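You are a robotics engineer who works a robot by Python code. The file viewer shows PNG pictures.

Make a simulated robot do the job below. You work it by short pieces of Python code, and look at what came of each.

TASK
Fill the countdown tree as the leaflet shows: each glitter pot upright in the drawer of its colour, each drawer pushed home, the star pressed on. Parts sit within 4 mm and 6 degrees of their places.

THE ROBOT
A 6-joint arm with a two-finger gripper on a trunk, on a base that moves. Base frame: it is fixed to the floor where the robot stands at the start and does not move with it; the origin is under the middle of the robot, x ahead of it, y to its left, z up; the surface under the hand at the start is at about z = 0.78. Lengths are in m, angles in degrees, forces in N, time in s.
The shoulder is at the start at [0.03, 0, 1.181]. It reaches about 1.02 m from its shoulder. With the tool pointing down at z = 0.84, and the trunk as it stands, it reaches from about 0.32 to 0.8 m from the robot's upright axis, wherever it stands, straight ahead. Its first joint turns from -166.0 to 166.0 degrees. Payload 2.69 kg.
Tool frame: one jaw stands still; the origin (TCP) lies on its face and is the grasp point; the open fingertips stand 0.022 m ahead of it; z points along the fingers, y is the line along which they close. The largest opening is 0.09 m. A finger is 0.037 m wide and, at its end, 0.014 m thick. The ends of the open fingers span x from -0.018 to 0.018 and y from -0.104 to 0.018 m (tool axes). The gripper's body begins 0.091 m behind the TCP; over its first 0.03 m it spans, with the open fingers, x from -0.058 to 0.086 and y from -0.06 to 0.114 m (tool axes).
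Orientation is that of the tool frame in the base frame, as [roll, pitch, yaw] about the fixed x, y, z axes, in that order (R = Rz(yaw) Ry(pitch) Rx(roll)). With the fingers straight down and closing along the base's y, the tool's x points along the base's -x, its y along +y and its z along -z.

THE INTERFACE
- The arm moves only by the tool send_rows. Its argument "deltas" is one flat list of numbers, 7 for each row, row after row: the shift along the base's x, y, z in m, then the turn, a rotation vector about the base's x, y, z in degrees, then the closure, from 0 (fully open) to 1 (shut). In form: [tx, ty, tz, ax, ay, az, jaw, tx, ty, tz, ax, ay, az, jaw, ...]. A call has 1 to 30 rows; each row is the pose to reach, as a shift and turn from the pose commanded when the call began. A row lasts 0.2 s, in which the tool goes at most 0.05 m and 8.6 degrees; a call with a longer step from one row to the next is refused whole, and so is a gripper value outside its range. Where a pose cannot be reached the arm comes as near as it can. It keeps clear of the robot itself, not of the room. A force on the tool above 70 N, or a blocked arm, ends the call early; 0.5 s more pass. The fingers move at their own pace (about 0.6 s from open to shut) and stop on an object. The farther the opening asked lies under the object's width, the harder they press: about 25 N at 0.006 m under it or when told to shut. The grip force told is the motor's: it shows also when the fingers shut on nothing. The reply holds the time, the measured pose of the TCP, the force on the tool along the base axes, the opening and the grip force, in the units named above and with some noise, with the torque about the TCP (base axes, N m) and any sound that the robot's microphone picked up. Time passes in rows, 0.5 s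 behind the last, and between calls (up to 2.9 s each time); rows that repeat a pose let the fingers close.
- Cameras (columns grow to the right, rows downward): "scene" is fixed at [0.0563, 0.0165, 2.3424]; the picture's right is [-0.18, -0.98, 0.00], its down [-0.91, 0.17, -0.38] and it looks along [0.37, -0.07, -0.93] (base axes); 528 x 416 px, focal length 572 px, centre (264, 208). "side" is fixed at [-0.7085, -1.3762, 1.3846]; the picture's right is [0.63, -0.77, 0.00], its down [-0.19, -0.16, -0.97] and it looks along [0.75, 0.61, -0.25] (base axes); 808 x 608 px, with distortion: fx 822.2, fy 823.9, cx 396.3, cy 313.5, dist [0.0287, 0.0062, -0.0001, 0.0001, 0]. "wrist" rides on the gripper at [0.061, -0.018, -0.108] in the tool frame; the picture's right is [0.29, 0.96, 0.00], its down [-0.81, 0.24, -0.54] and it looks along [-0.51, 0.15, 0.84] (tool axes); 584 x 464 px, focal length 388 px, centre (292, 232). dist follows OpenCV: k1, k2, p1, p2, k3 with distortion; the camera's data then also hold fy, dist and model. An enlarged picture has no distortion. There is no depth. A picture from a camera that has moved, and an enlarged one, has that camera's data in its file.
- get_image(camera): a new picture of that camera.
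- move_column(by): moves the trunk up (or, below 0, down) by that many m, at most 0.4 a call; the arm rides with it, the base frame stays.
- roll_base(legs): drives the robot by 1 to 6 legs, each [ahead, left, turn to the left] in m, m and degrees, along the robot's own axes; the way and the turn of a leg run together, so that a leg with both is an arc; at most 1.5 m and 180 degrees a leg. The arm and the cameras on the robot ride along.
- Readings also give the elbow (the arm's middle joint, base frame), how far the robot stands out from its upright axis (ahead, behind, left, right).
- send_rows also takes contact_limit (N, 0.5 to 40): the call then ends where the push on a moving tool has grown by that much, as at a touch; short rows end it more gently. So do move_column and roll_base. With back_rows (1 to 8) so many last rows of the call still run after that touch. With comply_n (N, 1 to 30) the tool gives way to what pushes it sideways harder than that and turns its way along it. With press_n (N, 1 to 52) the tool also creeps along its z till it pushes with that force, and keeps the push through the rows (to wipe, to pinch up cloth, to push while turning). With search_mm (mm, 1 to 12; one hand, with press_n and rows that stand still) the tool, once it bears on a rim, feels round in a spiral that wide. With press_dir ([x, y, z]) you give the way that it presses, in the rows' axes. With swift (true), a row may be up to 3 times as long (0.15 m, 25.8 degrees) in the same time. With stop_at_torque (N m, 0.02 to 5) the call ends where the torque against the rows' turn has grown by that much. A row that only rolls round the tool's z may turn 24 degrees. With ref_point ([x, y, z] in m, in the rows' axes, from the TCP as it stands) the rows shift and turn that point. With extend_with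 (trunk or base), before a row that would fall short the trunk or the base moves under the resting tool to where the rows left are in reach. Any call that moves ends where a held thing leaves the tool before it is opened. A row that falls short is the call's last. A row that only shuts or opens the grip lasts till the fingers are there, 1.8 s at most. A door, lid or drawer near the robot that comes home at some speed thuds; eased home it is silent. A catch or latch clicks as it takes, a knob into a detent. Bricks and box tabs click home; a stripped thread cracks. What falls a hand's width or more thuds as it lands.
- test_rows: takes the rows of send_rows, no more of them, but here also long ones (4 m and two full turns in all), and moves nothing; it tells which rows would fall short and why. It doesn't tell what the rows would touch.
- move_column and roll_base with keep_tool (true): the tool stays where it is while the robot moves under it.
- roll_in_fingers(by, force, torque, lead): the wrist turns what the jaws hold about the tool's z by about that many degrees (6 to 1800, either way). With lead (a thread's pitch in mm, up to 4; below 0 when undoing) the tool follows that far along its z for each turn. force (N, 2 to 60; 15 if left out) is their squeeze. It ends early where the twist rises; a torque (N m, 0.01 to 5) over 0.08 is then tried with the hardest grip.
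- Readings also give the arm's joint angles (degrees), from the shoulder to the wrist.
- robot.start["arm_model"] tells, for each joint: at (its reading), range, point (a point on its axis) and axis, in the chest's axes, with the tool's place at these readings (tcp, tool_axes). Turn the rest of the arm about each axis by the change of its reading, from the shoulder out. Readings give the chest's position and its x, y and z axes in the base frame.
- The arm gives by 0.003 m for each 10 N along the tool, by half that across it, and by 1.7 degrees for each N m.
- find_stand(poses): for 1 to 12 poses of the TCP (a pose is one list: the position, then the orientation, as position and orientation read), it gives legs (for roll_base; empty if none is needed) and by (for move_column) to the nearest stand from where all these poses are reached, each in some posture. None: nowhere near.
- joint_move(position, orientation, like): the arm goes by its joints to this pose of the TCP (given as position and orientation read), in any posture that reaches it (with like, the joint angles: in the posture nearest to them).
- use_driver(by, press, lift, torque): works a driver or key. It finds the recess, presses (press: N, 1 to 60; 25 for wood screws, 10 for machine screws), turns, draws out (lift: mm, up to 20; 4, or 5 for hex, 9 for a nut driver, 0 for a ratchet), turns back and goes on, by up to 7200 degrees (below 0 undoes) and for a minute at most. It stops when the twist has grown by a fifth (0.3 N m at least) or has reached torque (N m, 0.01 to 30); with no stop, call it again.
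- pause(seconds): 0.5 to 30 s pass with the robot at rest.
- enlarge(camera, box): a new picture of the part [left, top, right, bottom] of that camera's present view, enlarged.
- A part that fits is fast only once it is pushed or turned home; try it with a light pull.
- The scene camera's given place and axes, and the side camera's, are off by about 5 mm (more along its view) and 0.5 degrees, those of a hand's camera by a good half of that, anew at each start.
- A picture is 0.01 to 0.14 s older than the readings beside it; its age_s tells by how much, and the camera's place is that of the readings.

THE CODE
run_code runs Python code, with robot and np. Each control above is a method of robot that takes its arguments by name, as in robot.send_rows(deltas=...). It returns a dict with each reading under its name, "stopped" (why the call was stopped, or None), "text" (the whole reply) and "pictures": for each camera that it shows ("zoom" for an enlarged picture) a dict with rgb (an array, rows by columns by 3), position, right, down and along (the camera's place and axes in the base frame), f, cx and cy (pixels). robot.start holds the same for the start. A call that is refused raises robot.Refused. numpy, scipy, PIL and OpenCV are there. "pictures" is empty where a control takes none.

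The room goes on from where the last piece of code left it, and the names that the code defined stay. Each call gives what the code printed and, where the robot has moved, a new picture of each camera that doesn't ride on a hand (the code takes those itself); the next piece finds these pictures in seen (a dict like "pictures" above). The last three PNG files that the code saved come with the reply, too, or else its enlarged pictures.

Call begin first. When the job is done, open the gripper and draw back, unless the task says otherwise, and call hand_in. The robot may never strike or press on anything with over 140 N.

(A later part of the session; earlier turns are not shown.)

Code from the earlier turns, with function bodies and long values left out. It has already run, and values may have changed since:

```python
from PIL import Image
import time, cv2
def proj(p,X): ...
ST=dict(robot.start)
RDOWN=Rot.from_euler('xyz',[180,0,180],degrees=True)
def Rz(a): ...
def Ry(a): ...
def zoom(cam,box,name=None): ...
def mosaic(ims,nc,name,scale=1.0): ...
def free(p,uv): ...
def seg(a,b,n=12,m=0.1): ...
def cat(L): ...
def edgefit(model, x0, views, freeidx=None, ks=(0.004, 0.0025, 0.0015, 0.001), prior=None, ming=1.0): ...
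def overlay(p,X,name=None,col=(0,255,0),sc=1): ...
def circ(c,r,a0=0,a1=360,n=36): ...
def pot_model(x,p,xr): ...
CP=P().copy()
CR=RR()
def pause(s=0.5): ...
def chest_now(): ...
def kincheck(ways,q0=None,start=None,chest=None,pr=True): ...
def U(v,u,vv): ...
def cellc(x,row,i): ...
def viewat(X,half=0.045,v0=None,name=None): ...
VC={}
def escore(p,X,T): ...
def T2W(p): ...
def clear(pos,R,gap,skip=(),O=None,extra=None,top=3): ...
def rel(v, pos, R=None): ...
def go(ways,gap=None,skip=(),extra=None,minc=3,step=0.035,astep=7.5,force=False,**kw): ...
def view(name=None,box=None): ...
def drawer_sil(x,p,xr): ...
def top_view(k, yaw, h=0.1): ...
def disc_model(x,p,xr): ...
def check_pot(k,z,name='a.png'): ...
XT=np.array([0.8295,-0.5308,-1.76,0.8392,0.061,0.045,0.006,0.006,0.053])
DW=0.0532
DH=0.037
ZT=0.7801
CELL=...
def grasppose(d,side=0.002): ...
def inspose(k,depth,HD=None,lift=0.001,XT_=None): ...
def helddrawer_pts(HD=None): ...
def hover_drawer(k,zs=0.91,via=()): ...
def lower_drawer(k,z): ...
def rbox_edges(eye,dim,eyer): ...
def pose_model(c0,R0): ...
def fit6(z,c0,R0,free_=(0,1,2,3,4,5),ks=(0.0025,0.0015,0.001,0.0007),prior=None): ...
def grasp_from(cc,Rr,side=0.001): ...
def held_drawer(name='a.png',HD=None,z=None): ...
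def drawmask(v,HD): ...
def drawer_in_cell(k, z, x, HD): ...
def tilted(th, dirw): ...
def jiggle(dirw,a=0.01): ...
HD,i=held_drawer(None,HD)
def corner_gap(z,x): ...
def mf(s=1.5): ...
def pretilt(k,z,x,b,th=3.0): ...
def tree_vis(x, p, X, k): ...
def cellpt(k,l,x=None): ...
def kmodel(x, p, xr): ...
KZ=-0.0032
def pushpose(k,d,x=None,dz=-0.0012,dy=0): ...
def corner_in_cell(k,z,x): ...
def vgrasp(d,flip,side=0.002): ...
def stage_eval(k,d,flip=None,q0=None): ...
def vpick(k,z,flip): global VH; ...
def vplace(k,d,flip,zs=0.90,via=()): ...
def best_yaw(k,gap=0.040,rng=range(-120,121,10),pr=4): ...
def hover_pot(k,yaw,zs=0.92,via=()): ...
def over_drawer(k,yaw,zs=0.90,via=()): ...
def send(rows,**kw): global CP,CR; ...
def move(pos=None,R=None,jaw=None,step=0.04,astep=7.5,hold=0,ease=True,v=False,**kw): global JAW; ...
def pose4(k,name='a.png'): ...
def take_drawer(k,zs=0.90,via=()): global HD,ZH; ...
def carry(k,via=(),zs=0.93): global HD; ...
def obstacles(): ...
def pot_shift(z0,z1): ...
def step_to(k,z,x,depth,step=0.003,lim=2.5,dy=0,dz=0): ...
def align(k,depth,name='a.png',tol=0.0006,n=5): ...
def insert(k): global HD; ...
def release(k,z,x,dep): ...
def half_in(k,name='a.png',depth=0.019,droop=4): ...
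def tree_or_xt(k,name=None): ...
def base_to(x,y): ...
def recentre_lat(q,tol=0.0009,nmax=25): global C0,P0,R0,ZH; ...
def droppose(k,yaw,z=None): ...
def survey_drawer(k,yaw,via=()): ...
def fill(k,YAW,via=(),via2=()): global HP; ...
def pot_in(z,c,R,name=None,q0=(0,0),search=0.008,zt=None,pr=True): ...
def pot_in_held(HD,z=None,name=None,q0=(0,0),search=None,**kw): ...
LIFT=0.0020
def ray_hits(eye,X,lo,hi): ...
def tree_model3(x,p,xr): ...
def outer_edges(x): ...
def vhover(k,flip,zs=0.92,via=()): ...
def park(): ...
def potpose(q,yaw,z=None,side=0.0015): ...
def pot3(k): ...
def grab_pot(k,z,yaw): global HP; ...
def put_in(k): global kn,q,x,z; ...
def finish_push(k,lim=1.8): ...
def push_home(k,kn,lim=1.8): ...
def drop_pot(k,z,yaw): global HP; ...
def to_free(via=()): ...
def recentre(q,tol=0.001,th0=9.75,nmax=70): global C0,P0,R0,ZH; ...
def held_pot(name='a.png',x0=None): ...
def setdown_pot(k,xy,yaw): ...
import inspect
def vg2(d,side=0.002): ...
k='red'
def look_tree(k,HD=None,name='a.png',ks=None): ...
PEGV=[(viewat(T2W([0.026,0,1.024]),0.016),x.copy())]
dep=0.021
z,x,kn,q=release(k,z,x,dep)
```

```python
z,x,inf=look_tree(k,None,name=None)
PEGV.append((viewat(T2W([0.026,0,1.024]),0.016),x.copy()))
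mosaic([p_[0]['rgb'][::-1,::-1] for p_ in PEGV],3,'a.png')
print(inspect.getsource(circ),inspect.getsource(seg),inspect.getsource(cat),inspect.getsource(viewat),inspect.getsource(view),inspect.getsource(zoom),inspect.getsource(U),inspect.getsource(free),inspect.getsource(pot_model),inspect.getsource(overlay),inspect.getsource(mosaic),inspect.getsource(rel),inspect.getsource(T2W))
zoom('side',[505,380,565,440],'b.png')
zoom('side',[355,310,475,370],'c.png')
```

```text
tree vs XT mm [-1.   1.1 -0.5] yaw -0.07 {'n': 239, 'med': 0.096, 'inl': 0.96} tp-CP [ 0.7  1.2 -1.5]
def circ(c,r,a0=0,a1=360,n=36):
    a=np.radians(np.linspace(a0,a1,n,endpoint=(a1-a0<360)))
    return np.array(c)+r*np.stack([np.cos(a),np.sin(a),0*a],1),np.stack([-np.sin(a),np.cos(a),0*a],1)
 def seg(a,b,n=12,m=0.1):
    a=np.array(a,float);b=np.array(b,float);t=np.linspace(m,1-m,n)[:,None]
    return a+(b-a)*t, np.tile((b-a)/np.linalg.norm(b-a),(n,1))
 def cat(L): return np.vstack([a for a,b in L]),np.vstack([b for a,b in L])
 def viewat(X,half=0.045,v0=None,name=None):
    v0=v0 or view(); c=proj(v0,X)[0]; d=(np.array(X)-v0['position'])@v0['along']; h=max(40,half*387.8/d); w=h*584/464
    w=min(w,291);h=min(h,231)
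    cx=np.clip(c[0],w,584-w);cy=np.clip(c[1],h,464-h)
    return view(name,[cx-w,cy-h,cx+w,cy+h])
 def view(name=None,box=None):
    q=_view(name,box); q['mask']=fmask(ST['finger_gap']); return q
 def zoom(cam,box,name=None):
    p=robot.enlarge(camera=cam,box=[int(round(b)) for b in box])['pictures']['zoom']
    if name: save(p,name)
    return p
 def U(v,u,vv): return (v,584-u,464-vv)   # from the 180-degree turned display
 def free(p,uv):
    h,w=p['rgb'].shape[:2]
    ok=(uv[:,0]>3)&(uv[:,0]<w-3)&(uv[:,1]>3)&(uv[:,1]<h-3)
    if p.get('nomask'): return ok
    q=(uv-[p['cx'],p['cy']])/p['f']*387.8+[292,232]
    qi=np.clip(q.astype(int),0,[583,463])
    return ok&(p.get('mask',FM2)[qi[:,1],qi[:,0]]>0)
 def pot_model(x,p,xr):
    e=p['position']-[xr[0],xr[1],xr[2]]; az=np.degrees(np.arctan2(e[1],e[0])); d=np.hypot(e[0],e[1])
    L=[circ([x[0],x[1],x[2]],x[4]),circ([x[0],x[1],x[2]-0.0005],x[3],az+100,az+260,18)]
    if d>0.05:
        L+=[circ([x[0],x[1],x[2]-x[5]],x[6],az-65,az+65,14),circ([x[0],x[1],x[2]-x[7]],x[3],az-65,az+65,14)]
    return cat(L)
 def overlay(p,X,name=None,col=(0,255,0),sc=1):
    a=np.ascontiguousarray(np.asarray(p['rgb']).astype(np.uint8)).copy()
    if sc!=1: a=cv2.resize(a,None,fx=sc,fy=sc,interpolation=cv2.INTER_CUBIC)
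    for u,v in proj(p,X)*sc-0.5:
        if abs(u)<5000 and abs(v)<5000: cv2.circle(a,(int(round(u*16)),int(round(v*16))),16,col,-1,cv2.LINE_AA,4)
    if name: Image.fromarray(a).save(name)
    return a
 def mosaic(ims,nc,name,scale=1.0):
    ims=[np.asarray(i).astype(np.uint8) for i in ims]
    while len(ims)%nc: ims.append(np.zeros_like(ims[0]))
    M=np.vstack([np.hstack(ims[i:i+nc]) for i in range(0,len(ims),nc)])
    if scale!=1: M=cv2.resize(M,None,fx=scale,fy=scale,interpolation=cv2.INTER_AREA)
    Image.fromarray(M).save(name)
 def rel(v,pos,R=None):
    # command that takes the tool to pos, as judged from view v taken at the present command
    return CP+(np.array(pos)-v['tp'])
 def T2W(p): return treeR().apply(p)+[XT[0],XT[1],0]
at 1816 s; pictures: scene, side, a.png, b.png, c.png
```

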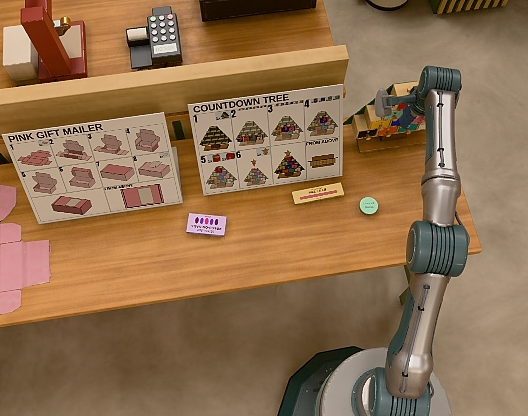

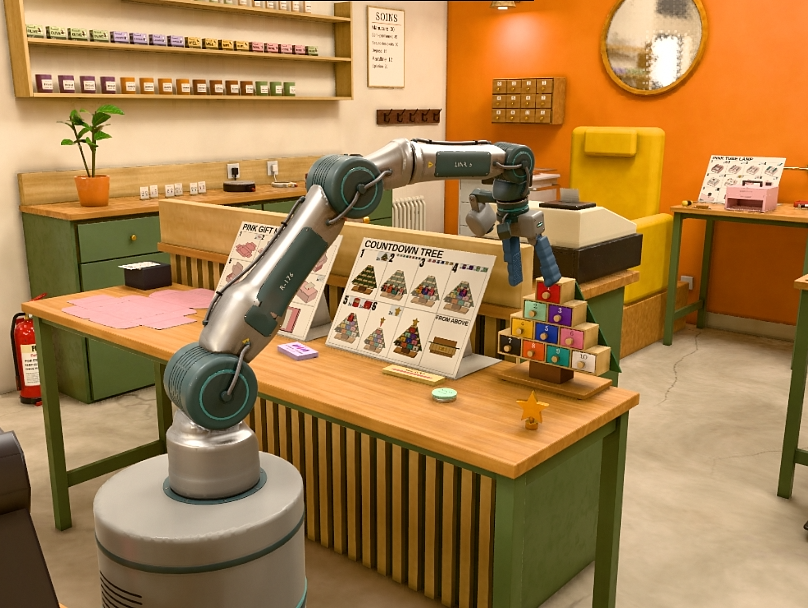

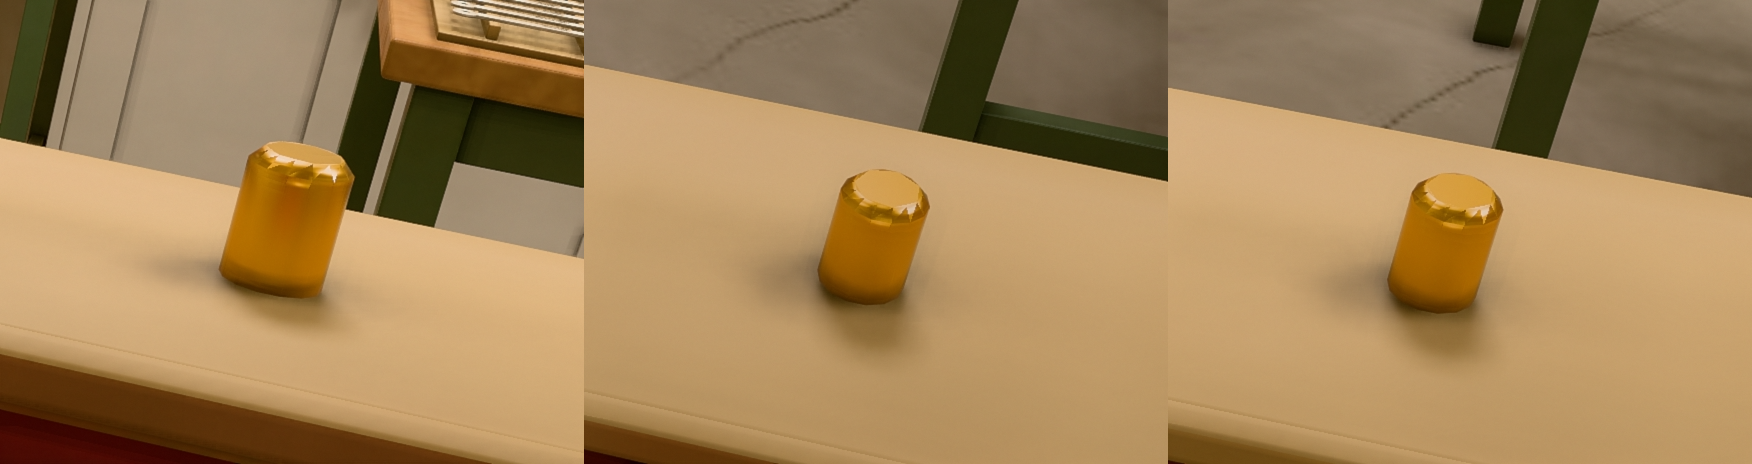

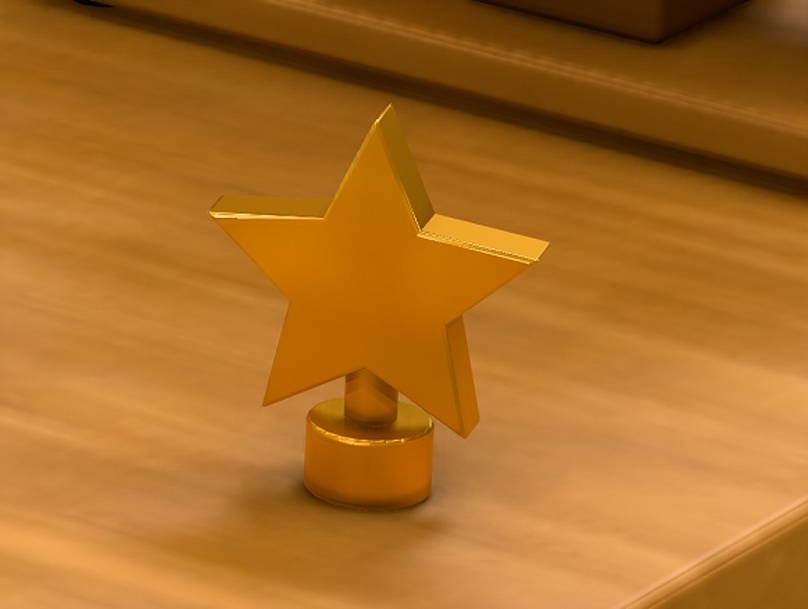

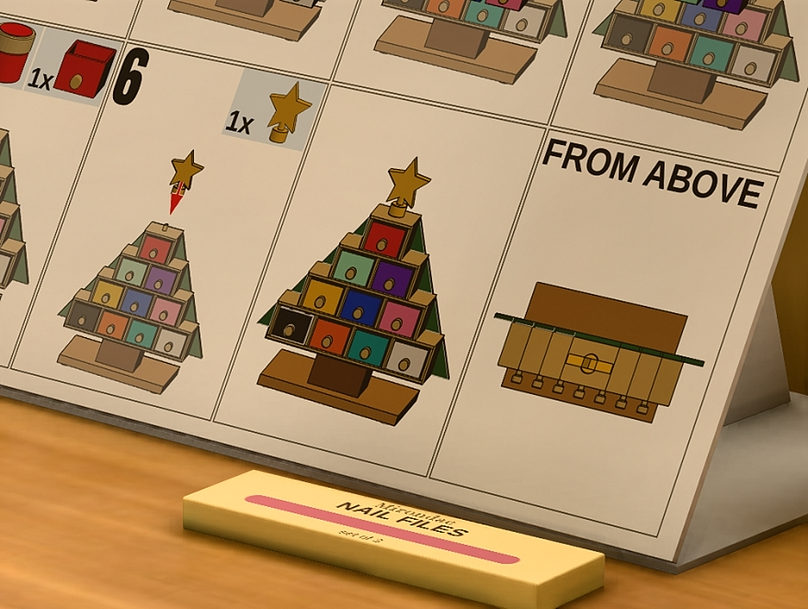

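```python
def cyl_sil(c0,r,z0,z1,p,n=8):
    e=p['position'][:2]-c0[:2]; d=np.linalg.norm(e); az=np.arctan2(e[1],e[0]); da=np.arccos(min(1,r/d))
    return [seg([c0[0]+r*np.cos(az+s*da),c0[1]+r*np.sin(az+s*da),z0],[c0[0]+r*np.cos(az+s*da),c0[1]+r*np.sin(az+s*da),z1],n,0.1) for s in (1,-1)],np.degrees(az)
def peg_pts(g,xt,p):
    # g: x,y in tree axes, radius, height, top radius
    c0=Rz(xt[2]).apply([g[0],g[1],0])+[xt[0],xt[1],xt[3]+4*xt[5]]
    L,az=cyl_sil(c0,g[2],c0[2]+0.0005,c0[2]+g[3]-0.0015,p)
    L+=[circ(c0,g[2],az-70,az+70,12),circ(c0+[0,0,g[3]],g[4],az+130,az+230,8)]
    return cat(L)
XTS={id(p_[0]):p_[1] for p_ in PEGV}
res=[]
for vv,xt in PEGV:
    vv['nomask']=True
    m=lambda g,p,gr: peg_pts(g,XTS[id(p)],p)
    C=[(escore(vv,*m([dx,dy,0.004,0.010,0.0029],vv,None)),dx,dy) for dx in np.arange(0.022,0.031,0.0005) for dy in np.arange(-0.002,0.0021,0.0004)]
    _,dx,dy=max(C); g,i_=edgefit(m,[dx,dy,0.004,0.010,0.0029],[vv],freeidx=[0,1,2,3],ks=(0.0006,0.0004,0.0003)); print(g*1000,i_); res.append(overlay(vv,m(g,vv,g)[0])[::-1,::-1])
mosaic(res,3,'a.png')
```

```text
[ 3.0845e+01 -5.7537e-01  4.6801e+00  1.0771e+10  2.9000e+00] {'n': 11, 'med': 443294.39, 'inl': 0.18}
[27.2535 -0.0996  3.951   9.206   2.9   ] {'n': 35, 'med': 0.019, 'inl': 1.0}
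[  25.3587   -0.2784    4.2976 6677.1912    2.9   ] {'n': 10, 'med': 0.123, 'inl': 1.0}
at 1816 s; pictures: a.png
```

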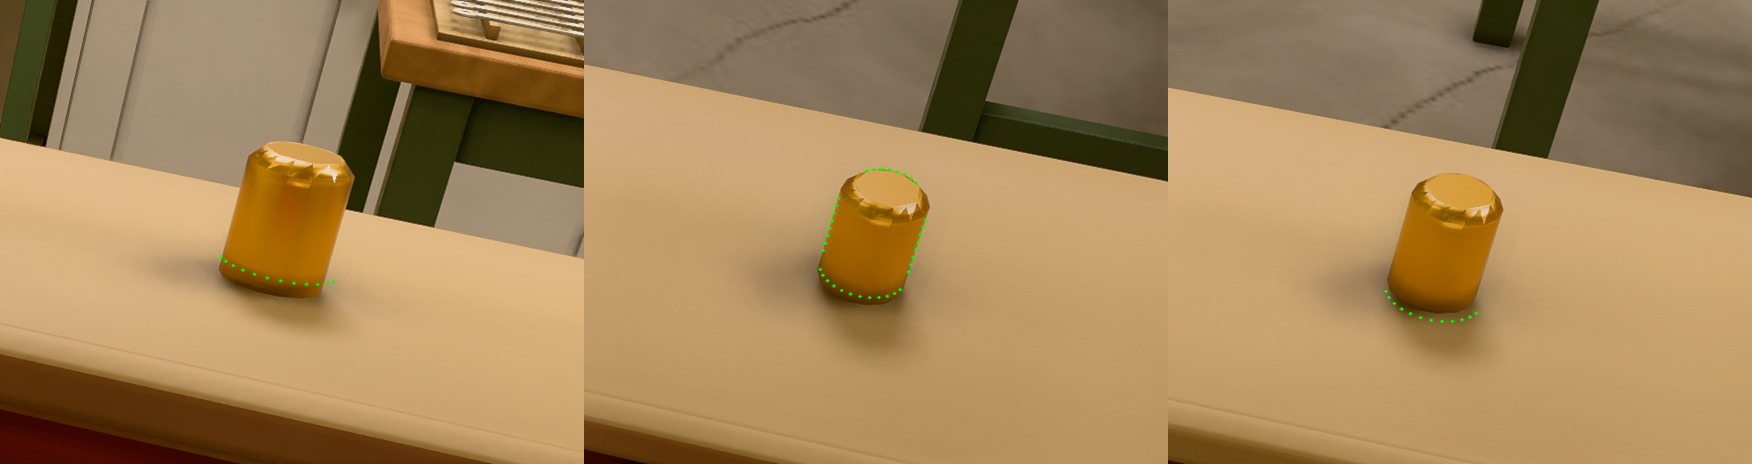

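```python
def ray_tree(vv,xt,u,w):
    u,w=584-u,464-w
    d=vv['along']+vv['right']*(u-vv['cx'])/vv['f']+vv['down']*(w-vv['cy'])/vv['f']; d/=np.linalg.norm(d)
    Ri=Rz(xt[2]).inv(); return Ri.apply(vv['position']-[xt[0],xt[1],xt[3]+4*xt[5]]),Ri.apply(d)
rays=[ray_tree(PEGV[i][0],PEGV[i][1],*uv) for i,uv in enumerate([(304,154),(302,188),(289,190)])]
for o,d in rays:
    print(o.round(4),[((o+d*(h-o[2])/d[2])*1000).round(2)[:2] for h in (0.009,0.010,0.011)])
A=sum(np.eye(3)-np.outer(d,d) for o,d in rays); b_=sum((np.eye(3)-np.outer(d,d))@o for o,d in rays); print(np.linalg.solve(A,b_)*1000)
res=[overlay(vv,peg_pts([0.0265,0,0.004,0.010,0.0029],xt,vv)[0])[::-1,::-1] for vv,xt in PEGV]; mosaic(res,3,'a.png')
```

```text
[-0.1495  0.0072  0.0484] [array([29.68, -0.19]), array([25.13, -0.01]), array([20.58,  0.18])]
[-0.152   0.0126  0.1226] [array([27.48,  0.07]), array([25.9 ,  0.18]), array([24.32,  0.29])]
[-0.1562  0.0125  0.112 ] [array([27.88,  0.18]), array([26.1,  0.3]), array([24.31,  0.42])]
[26.4922  0.1174  9.7009]
at 1816 s; pictures: a.png
```

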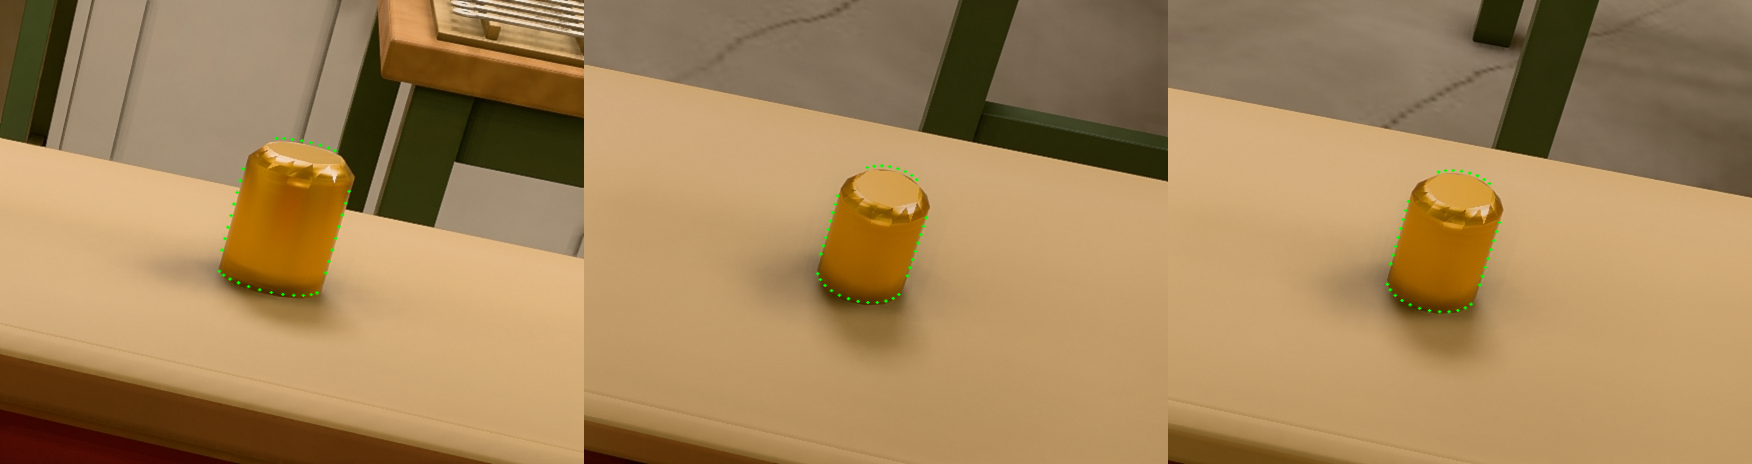

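```python
PEG=np.array([0.0265,0.0,0.0098])
def face_pts(g,xt,k):
    r,i=CELL[k]; yc=cellc(xt,r,i)+g[1]; z0=xt[3]+r*xt[5]; d=g[0]
    L=[seg([d+0.0005,yc-DW/2,z0+0.0004],[d+0.0005,yc-0.012,z0+0.0004],8,0.15),seg([d+0.0005,yc+0.012,z0+0.0004],[d+0.0005,yc+DW/2,z0+0.0004],8,0.15)]
    a=np.radians(np.linspace(180,360,14)); X=np.stack([0*a+d-0.0145,yc+g[2]*np.cos(a),z0+DH/2+KZ+g[2]*np.sin(a)],1); T=np.stack([0*a,-np.sin(a),np.cos(a)],1)
    L=[(X,T)]
    X,T=cat(L); return Rz(xt[2]).apply(X)+[xt[0],xt[1],0],Rz(xt[2]).apply(T)
print(KZ,DH)
Rv=Rz(XT[2])*Ry(-20)*RDOWN
print(go([(T2W([-0.10,0.07,0.99]),Rv)],gap=0.09,step=0.02))
z,x,inf=look_tree('blue',None,name='b.png')
v=view(); zz=viewat(T2W([0,0,0.92]),0.11,v); Image.fromarray(cv2.resize(zz['rgb'],None,fx=1.6,fy=1.6)[::-1,::-1]).save('a.png')
```

```text
-0.0032 0.037
(55.1, 'fix', 'tk30')
tree vs XT mm [-1.3  0.9 -0.6] yaw -0.06 {'n': 112, 'med': 0.04, 'inl': 1.0} tp-CP [-0.3  0.8 -0.4]
at 1819 s; pictures: scene, side, b.png, a.png
```

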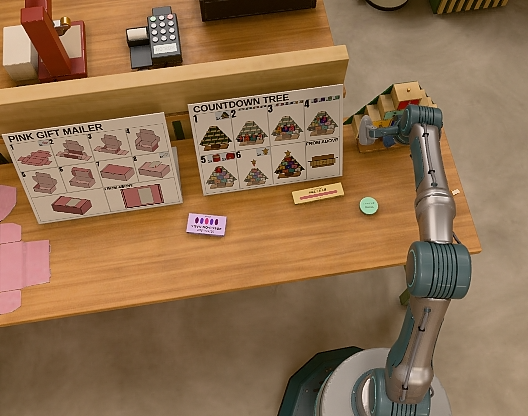

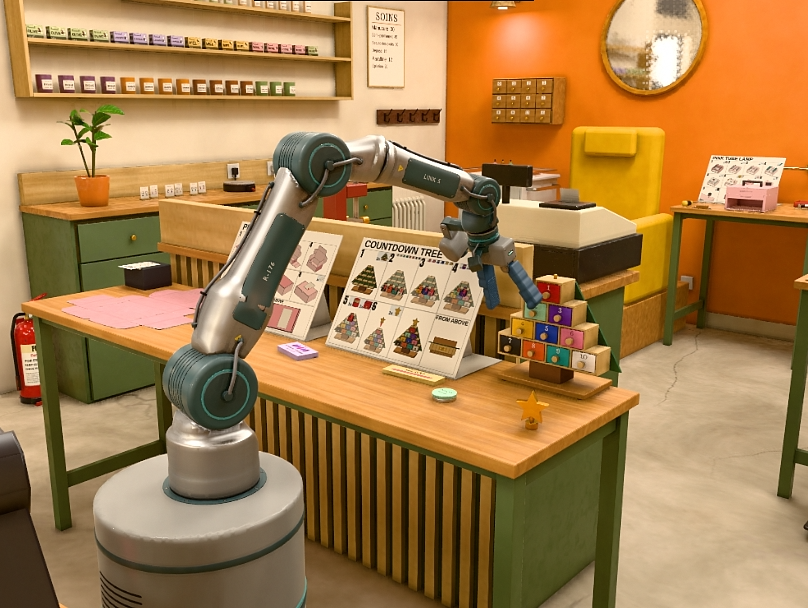

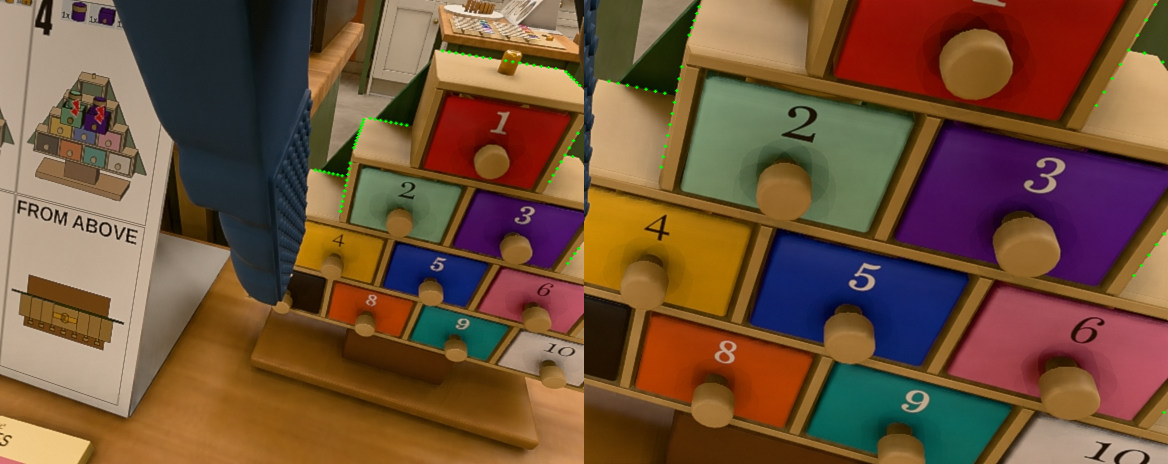

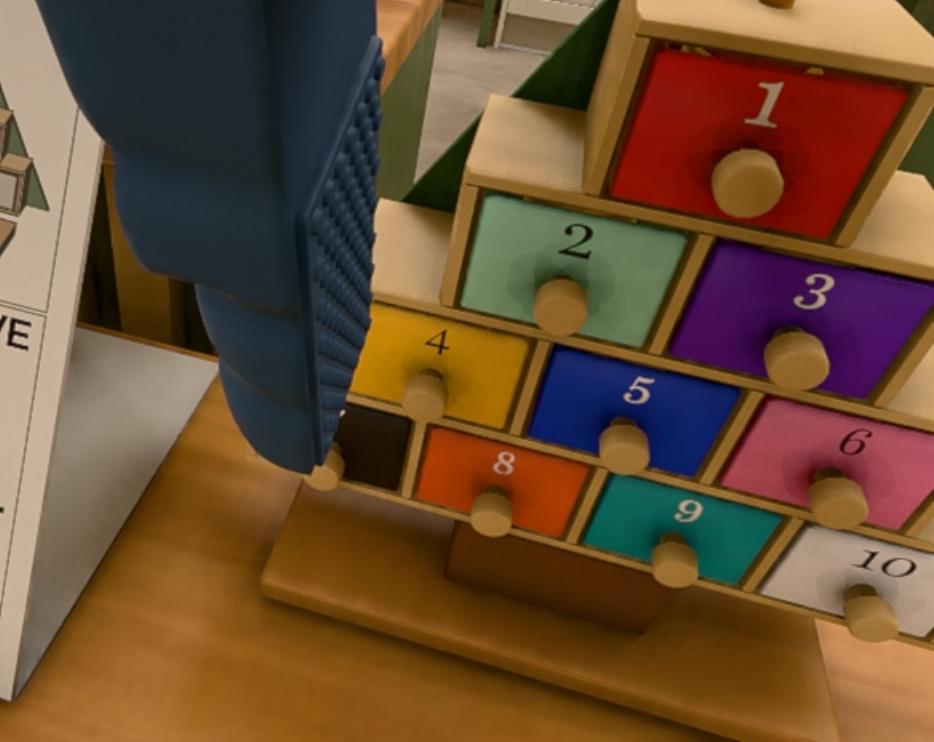

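```python
Rv=Rz(XT[2])*Ry(-4)*RDOWN
W=[(T2W([-0.075,0.075,0.99]),Rv)]; kincheck(W); print(go(W,gap=0.09,step=0.02))
def knob_depths(name='a.png'):
    z,x,inf=look_tree('blue',None,name=None); ims=[]; out={}
    for kk in CELL:
        r,i=CELL[kk]; cc=cellpt(kk,[-0.012,0,KZ],x); zz=viewat(cc,0.022); 
        m=lambda g,p,gr: face_pts(g,x,kk)
        C=[(escore(zz,*m([d,dy,0.007],zz,None)),d,dy) for d in np.arange(-0.003,0.0041,0.0004) for dy in np.arange(-0.002,0.0021,0.0004)]
        _,d,dy=max(C)
        try:
            g,i_=edgefit(m,[d,dy,0.007],[zz],freeidx=[0,1],ks=(0.0007,0.0005)); print(kk,(g*1000).round(2),i_); out[kk]=g
        except Exception as e: g=[d,dy,0.007]; print(kk,'hidden')
        ims.append(overlay(zz,m(g,zz,g)[0])[::-1,::-1])
    mosaic(ims,4,name,0.6); return out
KD=knob_depths()
```

```text
kin [ 0.757 -0.454  0.99 ] [ 12.  39.   0.  56.   1.  80. -11.] min j6 60 margin 35 err 0.0000 
(43.0, 'mov', 'tk30')
tree vs XT mm [-1.6  1.4 -0.2] yaw 0.00 {'n': 36, 'med': 0.007, 'inl': 1.0} tp-CP [-1.4  2.3 -0. ]
black [-0.92 -0.29  7.  ] {'n': 8, 'med': 0.074, 'inl': 1.0}
orange [-0.36  0.15  7.  ] {'n': 14, 'med': 0.127, 'inl': 1.0}
teal [-0.24  0.09  7.  ] {'n': 13, 'med': 0.106, 'inl': 1.0}
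white [-0.1   1.15  7.  ] {'n': 4, 'med': 0.179, 'inl': 1.0}
yellow [-0.52  0.02  7.  ] {'n': 14, 'med': 0.115, 'inl': 1.0}
blue [-0.64 -0.06  7.  ] {'n': 12, 'med': 0.102, 'inl': 1.0}
pink [-0.17  0.05  7.  ] {'n': 14, 'med': 0.083, 'inl': 1.0}
mint [-0.46 -0.2   7.  ] {'n': 14, 'med': 0.096, 'inl': 1.0}
purple [-0.48 -0.07  7.  ] {'n': 13, 'med': 0.07, 'inl': 0.92}
red [-2.55 -0.15  7.  ] {'n': 13, 'med': 0.118, 'inl': 1.0}
at 1821 s; pictures: scene, side, a.png
```

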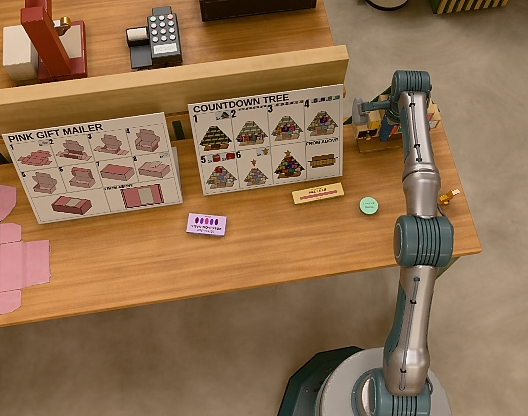

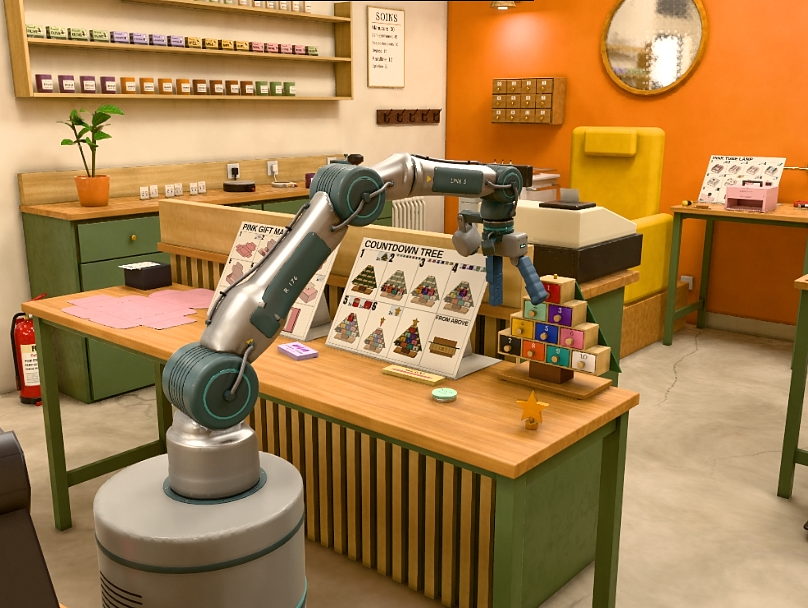

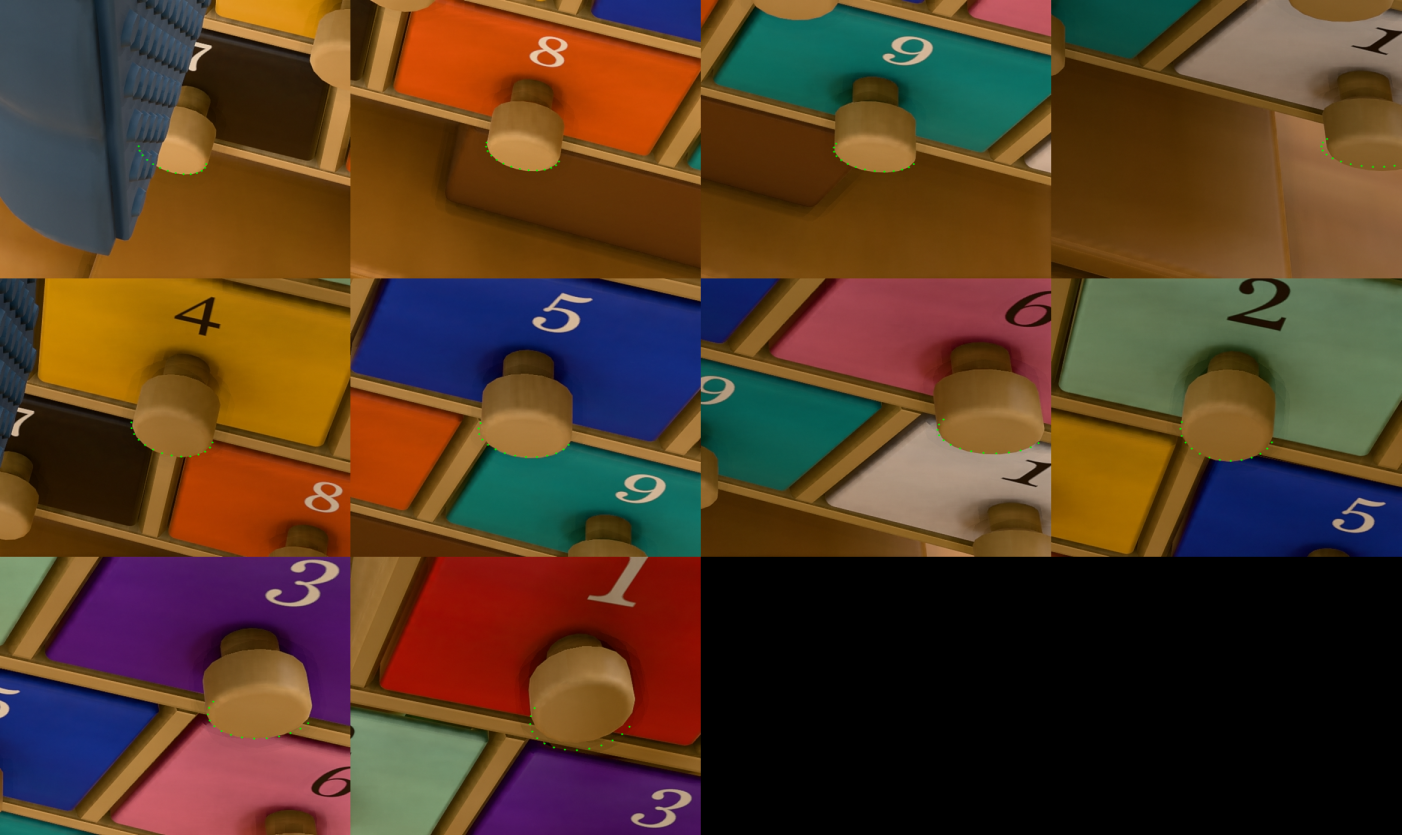

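```python
k='red'; Rt=Rz(XT[2]); p,R=pushpose(k,-0.028,dz=0.0008)
print(go([(T2W([-0.085,0.03,1.03]),CR)],step=0.015))
print(go([(p+Rt.apply([-0.012,0,0.015]),R),(p,R)],gap=0.014,step=0.012,astep=4))
finish_push(k,1.9)
```

```text
(48.7, 'mov', 'tk30')
(12.7, 'fix', 'tk30')
tree vs XT mm [-0.8  0.   0.2] yaw 0.11 {'n': 145, 'med': 0.056, 'inl': 0.99} tp-CP [ 0.3  0.9 -1.4]
  corner vs knob axis mm [-27.    0.9  -0.6]
tree vs XT mm [0.9 0.7 0.5] yaw 0.22 {'n': 145, 'med': 0.063, 'inl': 0.99} tp-CP [ 1.   1.4 -0.2]
  corner vs knob axis mm [-18.8  -0.2   1.6]
STOP: stopped in row 14: the force on the tool changed by as much 
t=1833.0 p=[0.7879, -0.5329, 1.0011] o=[179.8, 30.0, 178.0] F=[-0.4, 0.0, -0.3] M=[-0.02, 0.03, 0.04] gap=0.0147 gf=0.2 stop=stopped in row 14: the force on the tool changed by as much as was asked; the commanded pose now lies on the row's line, as far along as the tool got
tree vs XT mm [0.2 1.1 0.4] yaw 0.24 {'n': 148, 'med': 0.062, 'inl': 0.99} tp-CP [ 0.  -0.1  0. ]
  corner vs knob axis mm [-14.   -0.1   1.2]
  mean force [-1.11, 0.41, -0.06]
tree vs XT mm [0.7 0.2 0.2] yaw -0.12 {'n': 251, 'med': 0.084, 'inl': 0.96} tp-CP [ 1.3 -1.7  1. ]
felt the back: True
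at 1840 s; pictures: scene, side, a.png
```

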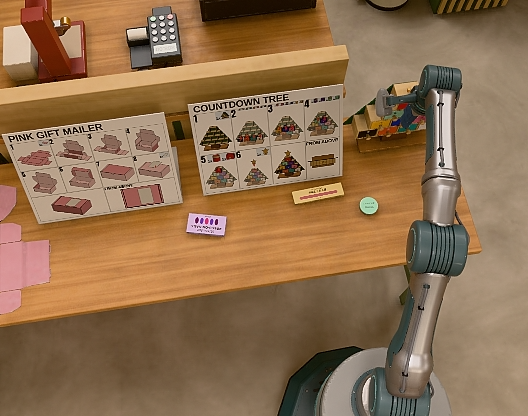

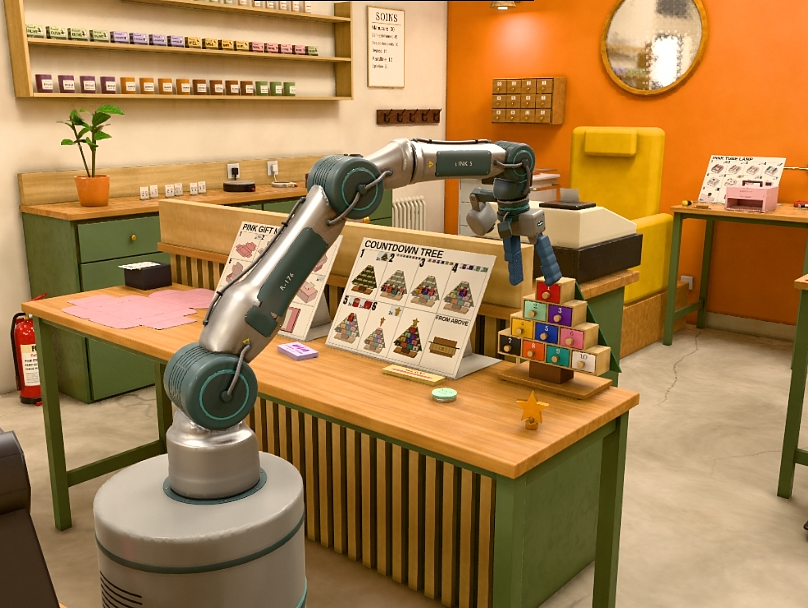

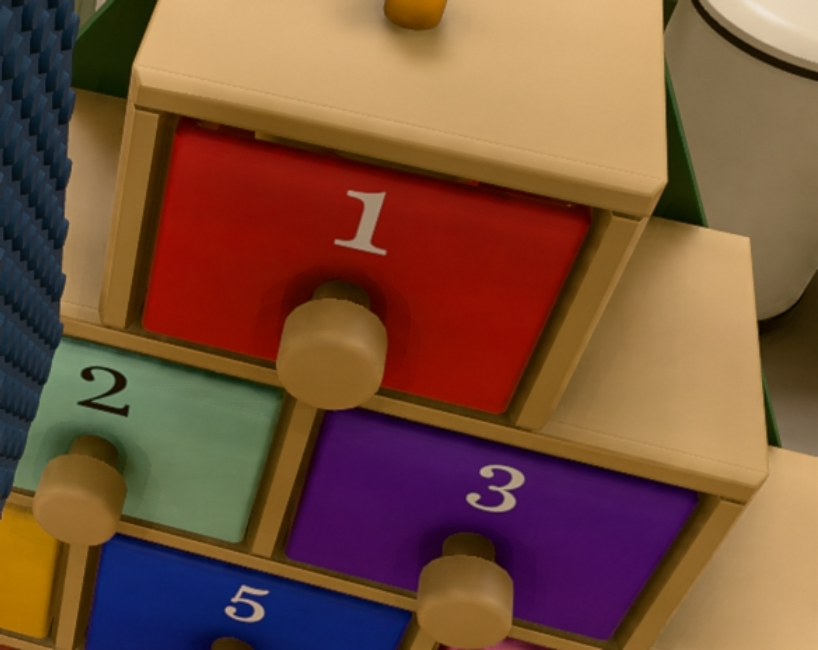

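```python
ch=chest_now(); print(ch, ST.get('trunk travel left (down, up)'))
print(obstacles()['table'])
bx,by,h=ST['robot x, y, heading']
for (nx,ny,up) in ((0.12,-0.45,0),(0.12,-0.45,0.05),(0.12,-0.50,0.08),(0.10,-0.50,0.08)):
    ch2=(ch[0]+[nx-bx,ny-by,up],*ch[1:]); print(nx,ny,up)
    for yw in (90,-90):
        R=Rz(XT[2]+yw)*RDOWN
        kincheck([(np.array([0.60,-0.627,0.83]),R),(np.array([0.62,-0.6,1.12]),R),(T2W([0.0265,0,1.12]),R),(T2W([0.0265,0,1.07]),R)],q0=[15,20,0,100,0,60,-yw],start=(np.array([0.60,-0.627,0.9]),R),chest=ch2)
```

```text
(array([ 0.0652, -0.3126,  0.9344]), array([[ 1.    , -0.0029,  0.0034],
       [ 0.0029,  1.    , -0.0009],
       [-0.0034,  0.0009,  1.    ]])) [-0.005, 0.535]
(array([0.68  , 0.2   , 0.7301]), array([0.245, 0.92 , 0.05 ]), array([[1., 0., 0.],
       [0., 1., 0.],
       [0., 0., 1.]]))
0.12 -0.45 0
   kin [ 0.6   -0.627  0.83 ] [  22.   21.    0.  112.   -0.   46. -110.] min j6 46 margin 35 err 0.0000 
   kin [ 0.62 -0.6   1.12] [  18.   11.    0.   80.   -0.   89. -106.] min j6 48 margin 26 err 0.0000 
   kin [ 0.856 -0.531  1.12 ] [  7.  50.   0.  19.  -0. 111. -95.] min j6 90 margin 2 err 0.0449 BAD
   kin [ 0.856 -0.531  1.07 ] [  7.  53.   0.  19.  -0. 108. -95.] min j6 108 margin 5 err 0.0385 BAD
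   kin [ 0.6   -0.627  0.83 ] [ 22.  21.   0. 112.  -0.  46.  70.] min j6 46 margin 35 err 0.0000 
   kin [ 0.62 -0.6   1.12] [18. 11.  0. 80. -0. 89. 74.] min j6 48 margin 26 err 0.0000 
   kin [ 0.856 -0.531  1.12 ] [  7.  50.   0.  20.  -0. 111.  85.] min j6 90 margin 2 err 0.0446 BAD
   kin [ 0.856 -0.531  1.07 ] [  7.  53.   0.  20.  -0. 108.  85.] min j6 108 margin 5 err 0.0383 BAD
0.12 -0.45 0.05
   kin [ 0.6   -0.627  0.83 ] [  22.   26.    0.  114.   -0.   40. -110.] min j6 40 margin 33 err 0.0000 
   kin [ 0.62 -0.6   1.12] [  18.   11.    0.   88.   -0.   81. -106.] min j6 42 margin 33 err 0.0000 
   kin [ 0.856 -0.531  1.12 ] [  7.  51.   0.  24.  -0. 105. -95.] min j6 82 margin 9 err 0.0191 BAD
   kin [ 0.856 -0.531  1.07 ] [  7.  55.   0.  22.  -0. 103. -95.] min j6 103 margin 9 err 0.0134 BAD
   kin [ 0.6   -0.627  0.83 ] [ 22.  26.   0. 114.  -0.  40.  70.] min j6 40 margin 33 err 0.0000 
   kin [ 0.62 -0.6   1.12] [18. 11.  0. 88. -0. 81. 74.] min j6 42 margin 33 err 0.0000 
   kin [ 0.856 -0.531  1.12 ] [  7.  51.   0.  24.  -0. 105.  85.] min j6 82 margin 9 err 0.0189 BAD
   kin [ 0.856 -0.531  1.07 ] [  7.  55.   0.  22.  -0. 103.  85.] min j6 103 margin 8 err 0.0132 BAD
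0.12 -0.5 0.08
   kin [ 0.6   -0.627  0.83 ] [  16.   28.    0.  118.   -0.   34. -104.] min j6 34 margin 29 err 0.0000 
   kin [ 0.62 -0.6   1.12] [  12.   10.    0.   94.   -0.   76. -100.] min j6 36 margin 30 err 0.0000 
   kin [ 0.856 -0.531  1.12 ] [  3.  60.   0.   8.  -0. 112. -91.] min j6 77 margin 3 err 0.0026 BAD
   kin [ 0.856 -0.531  1.07 ] [  3.  74.   0. -13.  -0. 120. -91.] min j6 115 margin -15 err 0.0000 BAD
   kin [ 0.6   -0.627  0.83 ] [ 16.  28.   0. 118.  -0.  34.  76.] min j6 34 margin 29 err 0.0000 
   kin [ 0.62 -0.6   1.12] [12. 10.  0. 94. -0. 76. 80.] min j6 36 margin 29 err 0.0000 
   kin [ 0.856 -0.531  1.12 ] [  3.  58.   0.  13.  -0. 109.  89.] min j6 77 margin 6 err 0.0029 BAD
   kin [ 0.856 -0.531  1.07 ] [ 3. 50.  0. 37. -0. 93. 89.] min j6 93 margin 12 err 0.0000 
0.1 -0.5 0.08
   kin [ 0.6   -0.627  0.83 ] [  15.   30.    0.  114.   -0.   36. -103.] min j6 36 margin 33 err 0.0000 
   kin [ 0.62 -0.6   1.12] [  12.   12.    0.   90.   -0.   77. -100.] min j6 38 margin 33 err 0.0000 
   kin [ 0.856 -0.531  1.12 ] [  3.  53.   0.  24.  -0. 103. -91.] min j6 78 margin 12 err 0.0200 BAD
   kin [ 0.856 -0.531  1.07 ] [  3.  61.   0.  14.  -0. 105. -91.] min j6 100 margin 10 err 0.0148 BAD
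   kin [ 0.6   -0.627  0.83 ] [ 15.  30.   0. 114.  -0.  36.  77.] min j6 36 margin 33 err 0.0000 
   kin [ 0.62 -0.6   1.12] [12. 12.  0. 90. -0. 77. 80.] min j6 38 margin 33 err 0.0000 
   kin [ 0.856 -0.531  1.12 ] [  3.  53.   0.  24.  -0. 103.  89.] min j6 78 margin 12 err 0.0199 BAD
   kin [ 0.856 -0.531  1.07 ] [  3.  61.   0.  15.  -0. 104.  89.] min j6 100 margin 11 err 0.0146 BAD
at 1840 s; pictures: none, as the robot has not moved
```

```python
park()
print({a:b for a,b in ST.items() if a not in('pictures','text')})
ch=chest_now(); bx,by,h=ST['robot x, y, heading']
for (nx,ny,up) in ((0.12,-0.52,0.15),(0.12,-0.52,0.22),(0.135,-0.52,0.15),(0.135,-0.52,0.22),(0.135,-0.52,0.28)):
    ch2=(ch[0]+[nx-bx,ny-by,up],*ch[1:]); print(nx,ny,up)
    R=Rz(XT[2]+90)*RDOWN
    kincheck([(np.array([0.60,-0.627,0.83]),R),(np.array([0.62,-0.6,1.10]),R),(T2W([0.0265,0,1.10]),R),(T2W([0.0265,0,1.06]),R)],q0=[15,20,0,100,0,60,-90],start=(np.array([0.60,-0.627,0.9]),R),chest=ch2)
oo=lambda R:R.as_euler('xyz',degrees=True).tolist()
r=robot.find_stand(poses=[[*T2W([0.0265,0,1.10]).tolist(),*oo(R)],[*T2W([0.0265,0,1.06]).tolist(),*oo(R)]]); print(r['text'])
```

```text
{'stopped': None, 'clock': 1843.2, 'position': [0.5684, -0.3131, 0.9811], 'orientation': [-179.9, 0.0, 179.7], 'force': [0.1, 0.4, 0.5], 'moment': [0.01, -0.03, -0.03], 'finger_gap': 0.0699, 'grasp_force': 0.1, 'joint angles': [0.3, 10.5, 0.0, 101.9, -0.2, 67.5, 0.3], 'elbow': [0.2039, -0.3116, 1.3304], "joints allow a turn about the tool's z of": [170.0, -170.0], 'trunk travel left (down, up)': [-0.005, 0.535], 'robot x, y, heading': [0.0624, -0.3127, 0.3], 'stands out': [0.578, 0.27, 0.27, 0.27], 'chest position': [0.0647, -0.3118, 0.9345], 'chest axes': [[1.0, 0.0029, -0.0023], [-0.0029, 1.0, 0.0], [0.0023, 0.0, 1.0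]]}
0.12 -0.52 0.15
   kin [ 0.6   -0.627  0.83 ] [  14.   36.    0.  119.   -0.   25. -102.] min j6 25 margin 28 err 0.0000 
   kin [ 0.62 -0.6   1.1 ] [ 10.  12.   0. 105.  -0.  63. -98.] min j6 27 margin 28 err 0.0000 
   kin [ 0.856 -0.531  1.1  ] [  1.  49.   0.  45.  -0.  86. -89.] min j6 64 margin 29 err 0.0000 
   kin [ 0.856 -0.531  1.06 ] [  1.  49.   0.  51.  -0.  80. -89.] min j6 80 margin 31 err 0.0000 
0.12 -0.52 0.22
   kin [ 0.6   -0.627  0.83 ] [  14.   45.    0.  118.   -0.   17. -102.] min j6 17 margin 28 err 0.0000 
   kin [ 0.62 -0.6   1.1 ] [ 10.  17.   0. 110.  -0.  53. -98.] min j6 19 margin 28 err 0.0000 
   kin [ 0.856 -0.531  1.1  ] [  1.  49.   0.  54.  -0.  76. -89.] min j6 54 margin 39 err 0.0000 
   kin [ 0.856 -0.531  1.06 ] [  1.  51.   0.  58.  -0.  71. -89.] min j6 71 margin 40 err 0.0000 
0.135 -0.52 0.15
   kin [ 0.6   -0.627  0.83 ] [  14.   35.    0.  122.   -0.   23. -102.] min j6 23 margin 25 err 0.0000 
   kin [ 0.62 -0.6   1.1 ] [ 10.  10.   0. 107.  -0.  62. -98.] min j6 25 margin 25 err 0.0000 
   kin [ 0.856 -0.531  1.1  ] [  1.  45.   0.  52.  -0.  83. -89.] min j6 63 margin 32 err 0.0000 
   kin [ 0.856 -0.531  1.06 ] [  1.  46.   0.  57.  -0.  78. -89.] min j6 78 margin 34 err 0.0000 
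0.135 -0.52 0.22
   kin [ 0.6   -0.627  0.83 ] [  14.   44.    0.  120.   -0.   15. -102.] min j6 15 margin 25 err 0.0000 
   kin [ 0.62 -0.6   1.1 ] [ 10.  15.   0. 113.  -0.  52. -98.] min j6 17 margin 26 err 0.0000 
   kin [ 0.856 -0.531  1.1  ] [  1.  47.   0.  60.  -0.  74. -89.] min j6 53 margin 36 err 0.0000 
   kin [ 0.856 -0.531  1.06 ] [  1.  48.   0.  63.  -0.  69. -89.] min j6 69 margin 43 err 0.0000 
0.135 -0.52 0.28
   kin [ 0.6   -0.627  0.83 ] [  14.   53.    0.  118.   -0.   10. -102.] min j6 10 margin 27 err 0.0000 
   kin [ 0.62 -0.6   1.1 ] [ 10.  20.   0. 116.  -0.  43. -98.] min j6 11 margin 26 err 0.0000 
   kin [ 0.856 -0.531  1.1  ] [  1.  49.   0.  64.  -0.  67. -89.] min j6 44 margin 33 err 0.0000 
   kin [ 0.856 -0.531  1.06 ] [  1.  51.   0.  66.  -0.  62. -89.] min j6 62 margin 50 err 0.0000 
legs: [[0.15, -0.15, 0.0]]
by: 0.3
at 1843 s; pictures: scene, side
```

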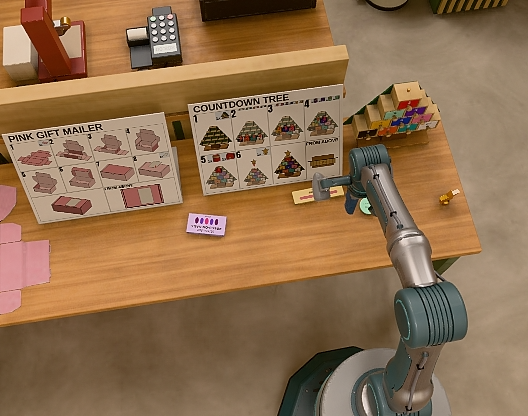

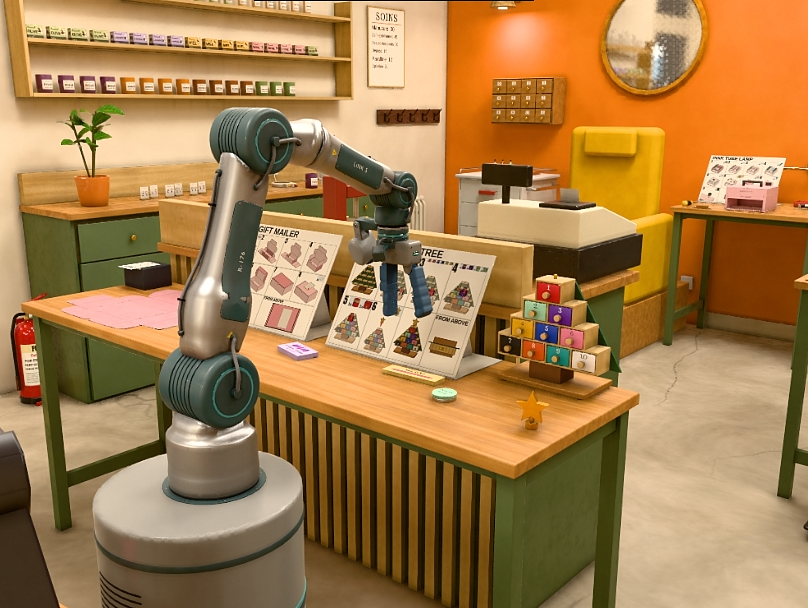

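```python
W=[(np.array([0.53,-0.48,1.0]),Rz(-70)*RDOWN),(np.array([0.48,-0.62,1.0]),Rz(-150)*RDOWN)]
kincheck(W); print(go(W,gap=0.07,step=0.03))
pause(); v=view(); 
X=np.vstack([circ([0.12,-0.50,0.0],0.27,n=60)[0],circ([0.12,-0.50,0.3],0.27,n=60)[0],seg([0.435,-0.75,ZT],[0.435,-0.3,ZT],40,0)[0]])
Image.fromarray(overlay(v,X,sc=1.5)[::-1,::-1]).save('a.png')
```

```text
kin [ 0.53 -0.48  1.  ] [ 21.   9.   0. 101.  -0.  70.  49.] min j6 67 margin 44 err 0.0000 
   kin [ 0.48 -0.62  1.  ] [ 39.  13.   0.  96.  -0.  71. 112.] min j6 70 margin 44 err 0.0000 
(130.0, 'fix', 'star')
at 1850 s; pictures: scene, side, a.png
```

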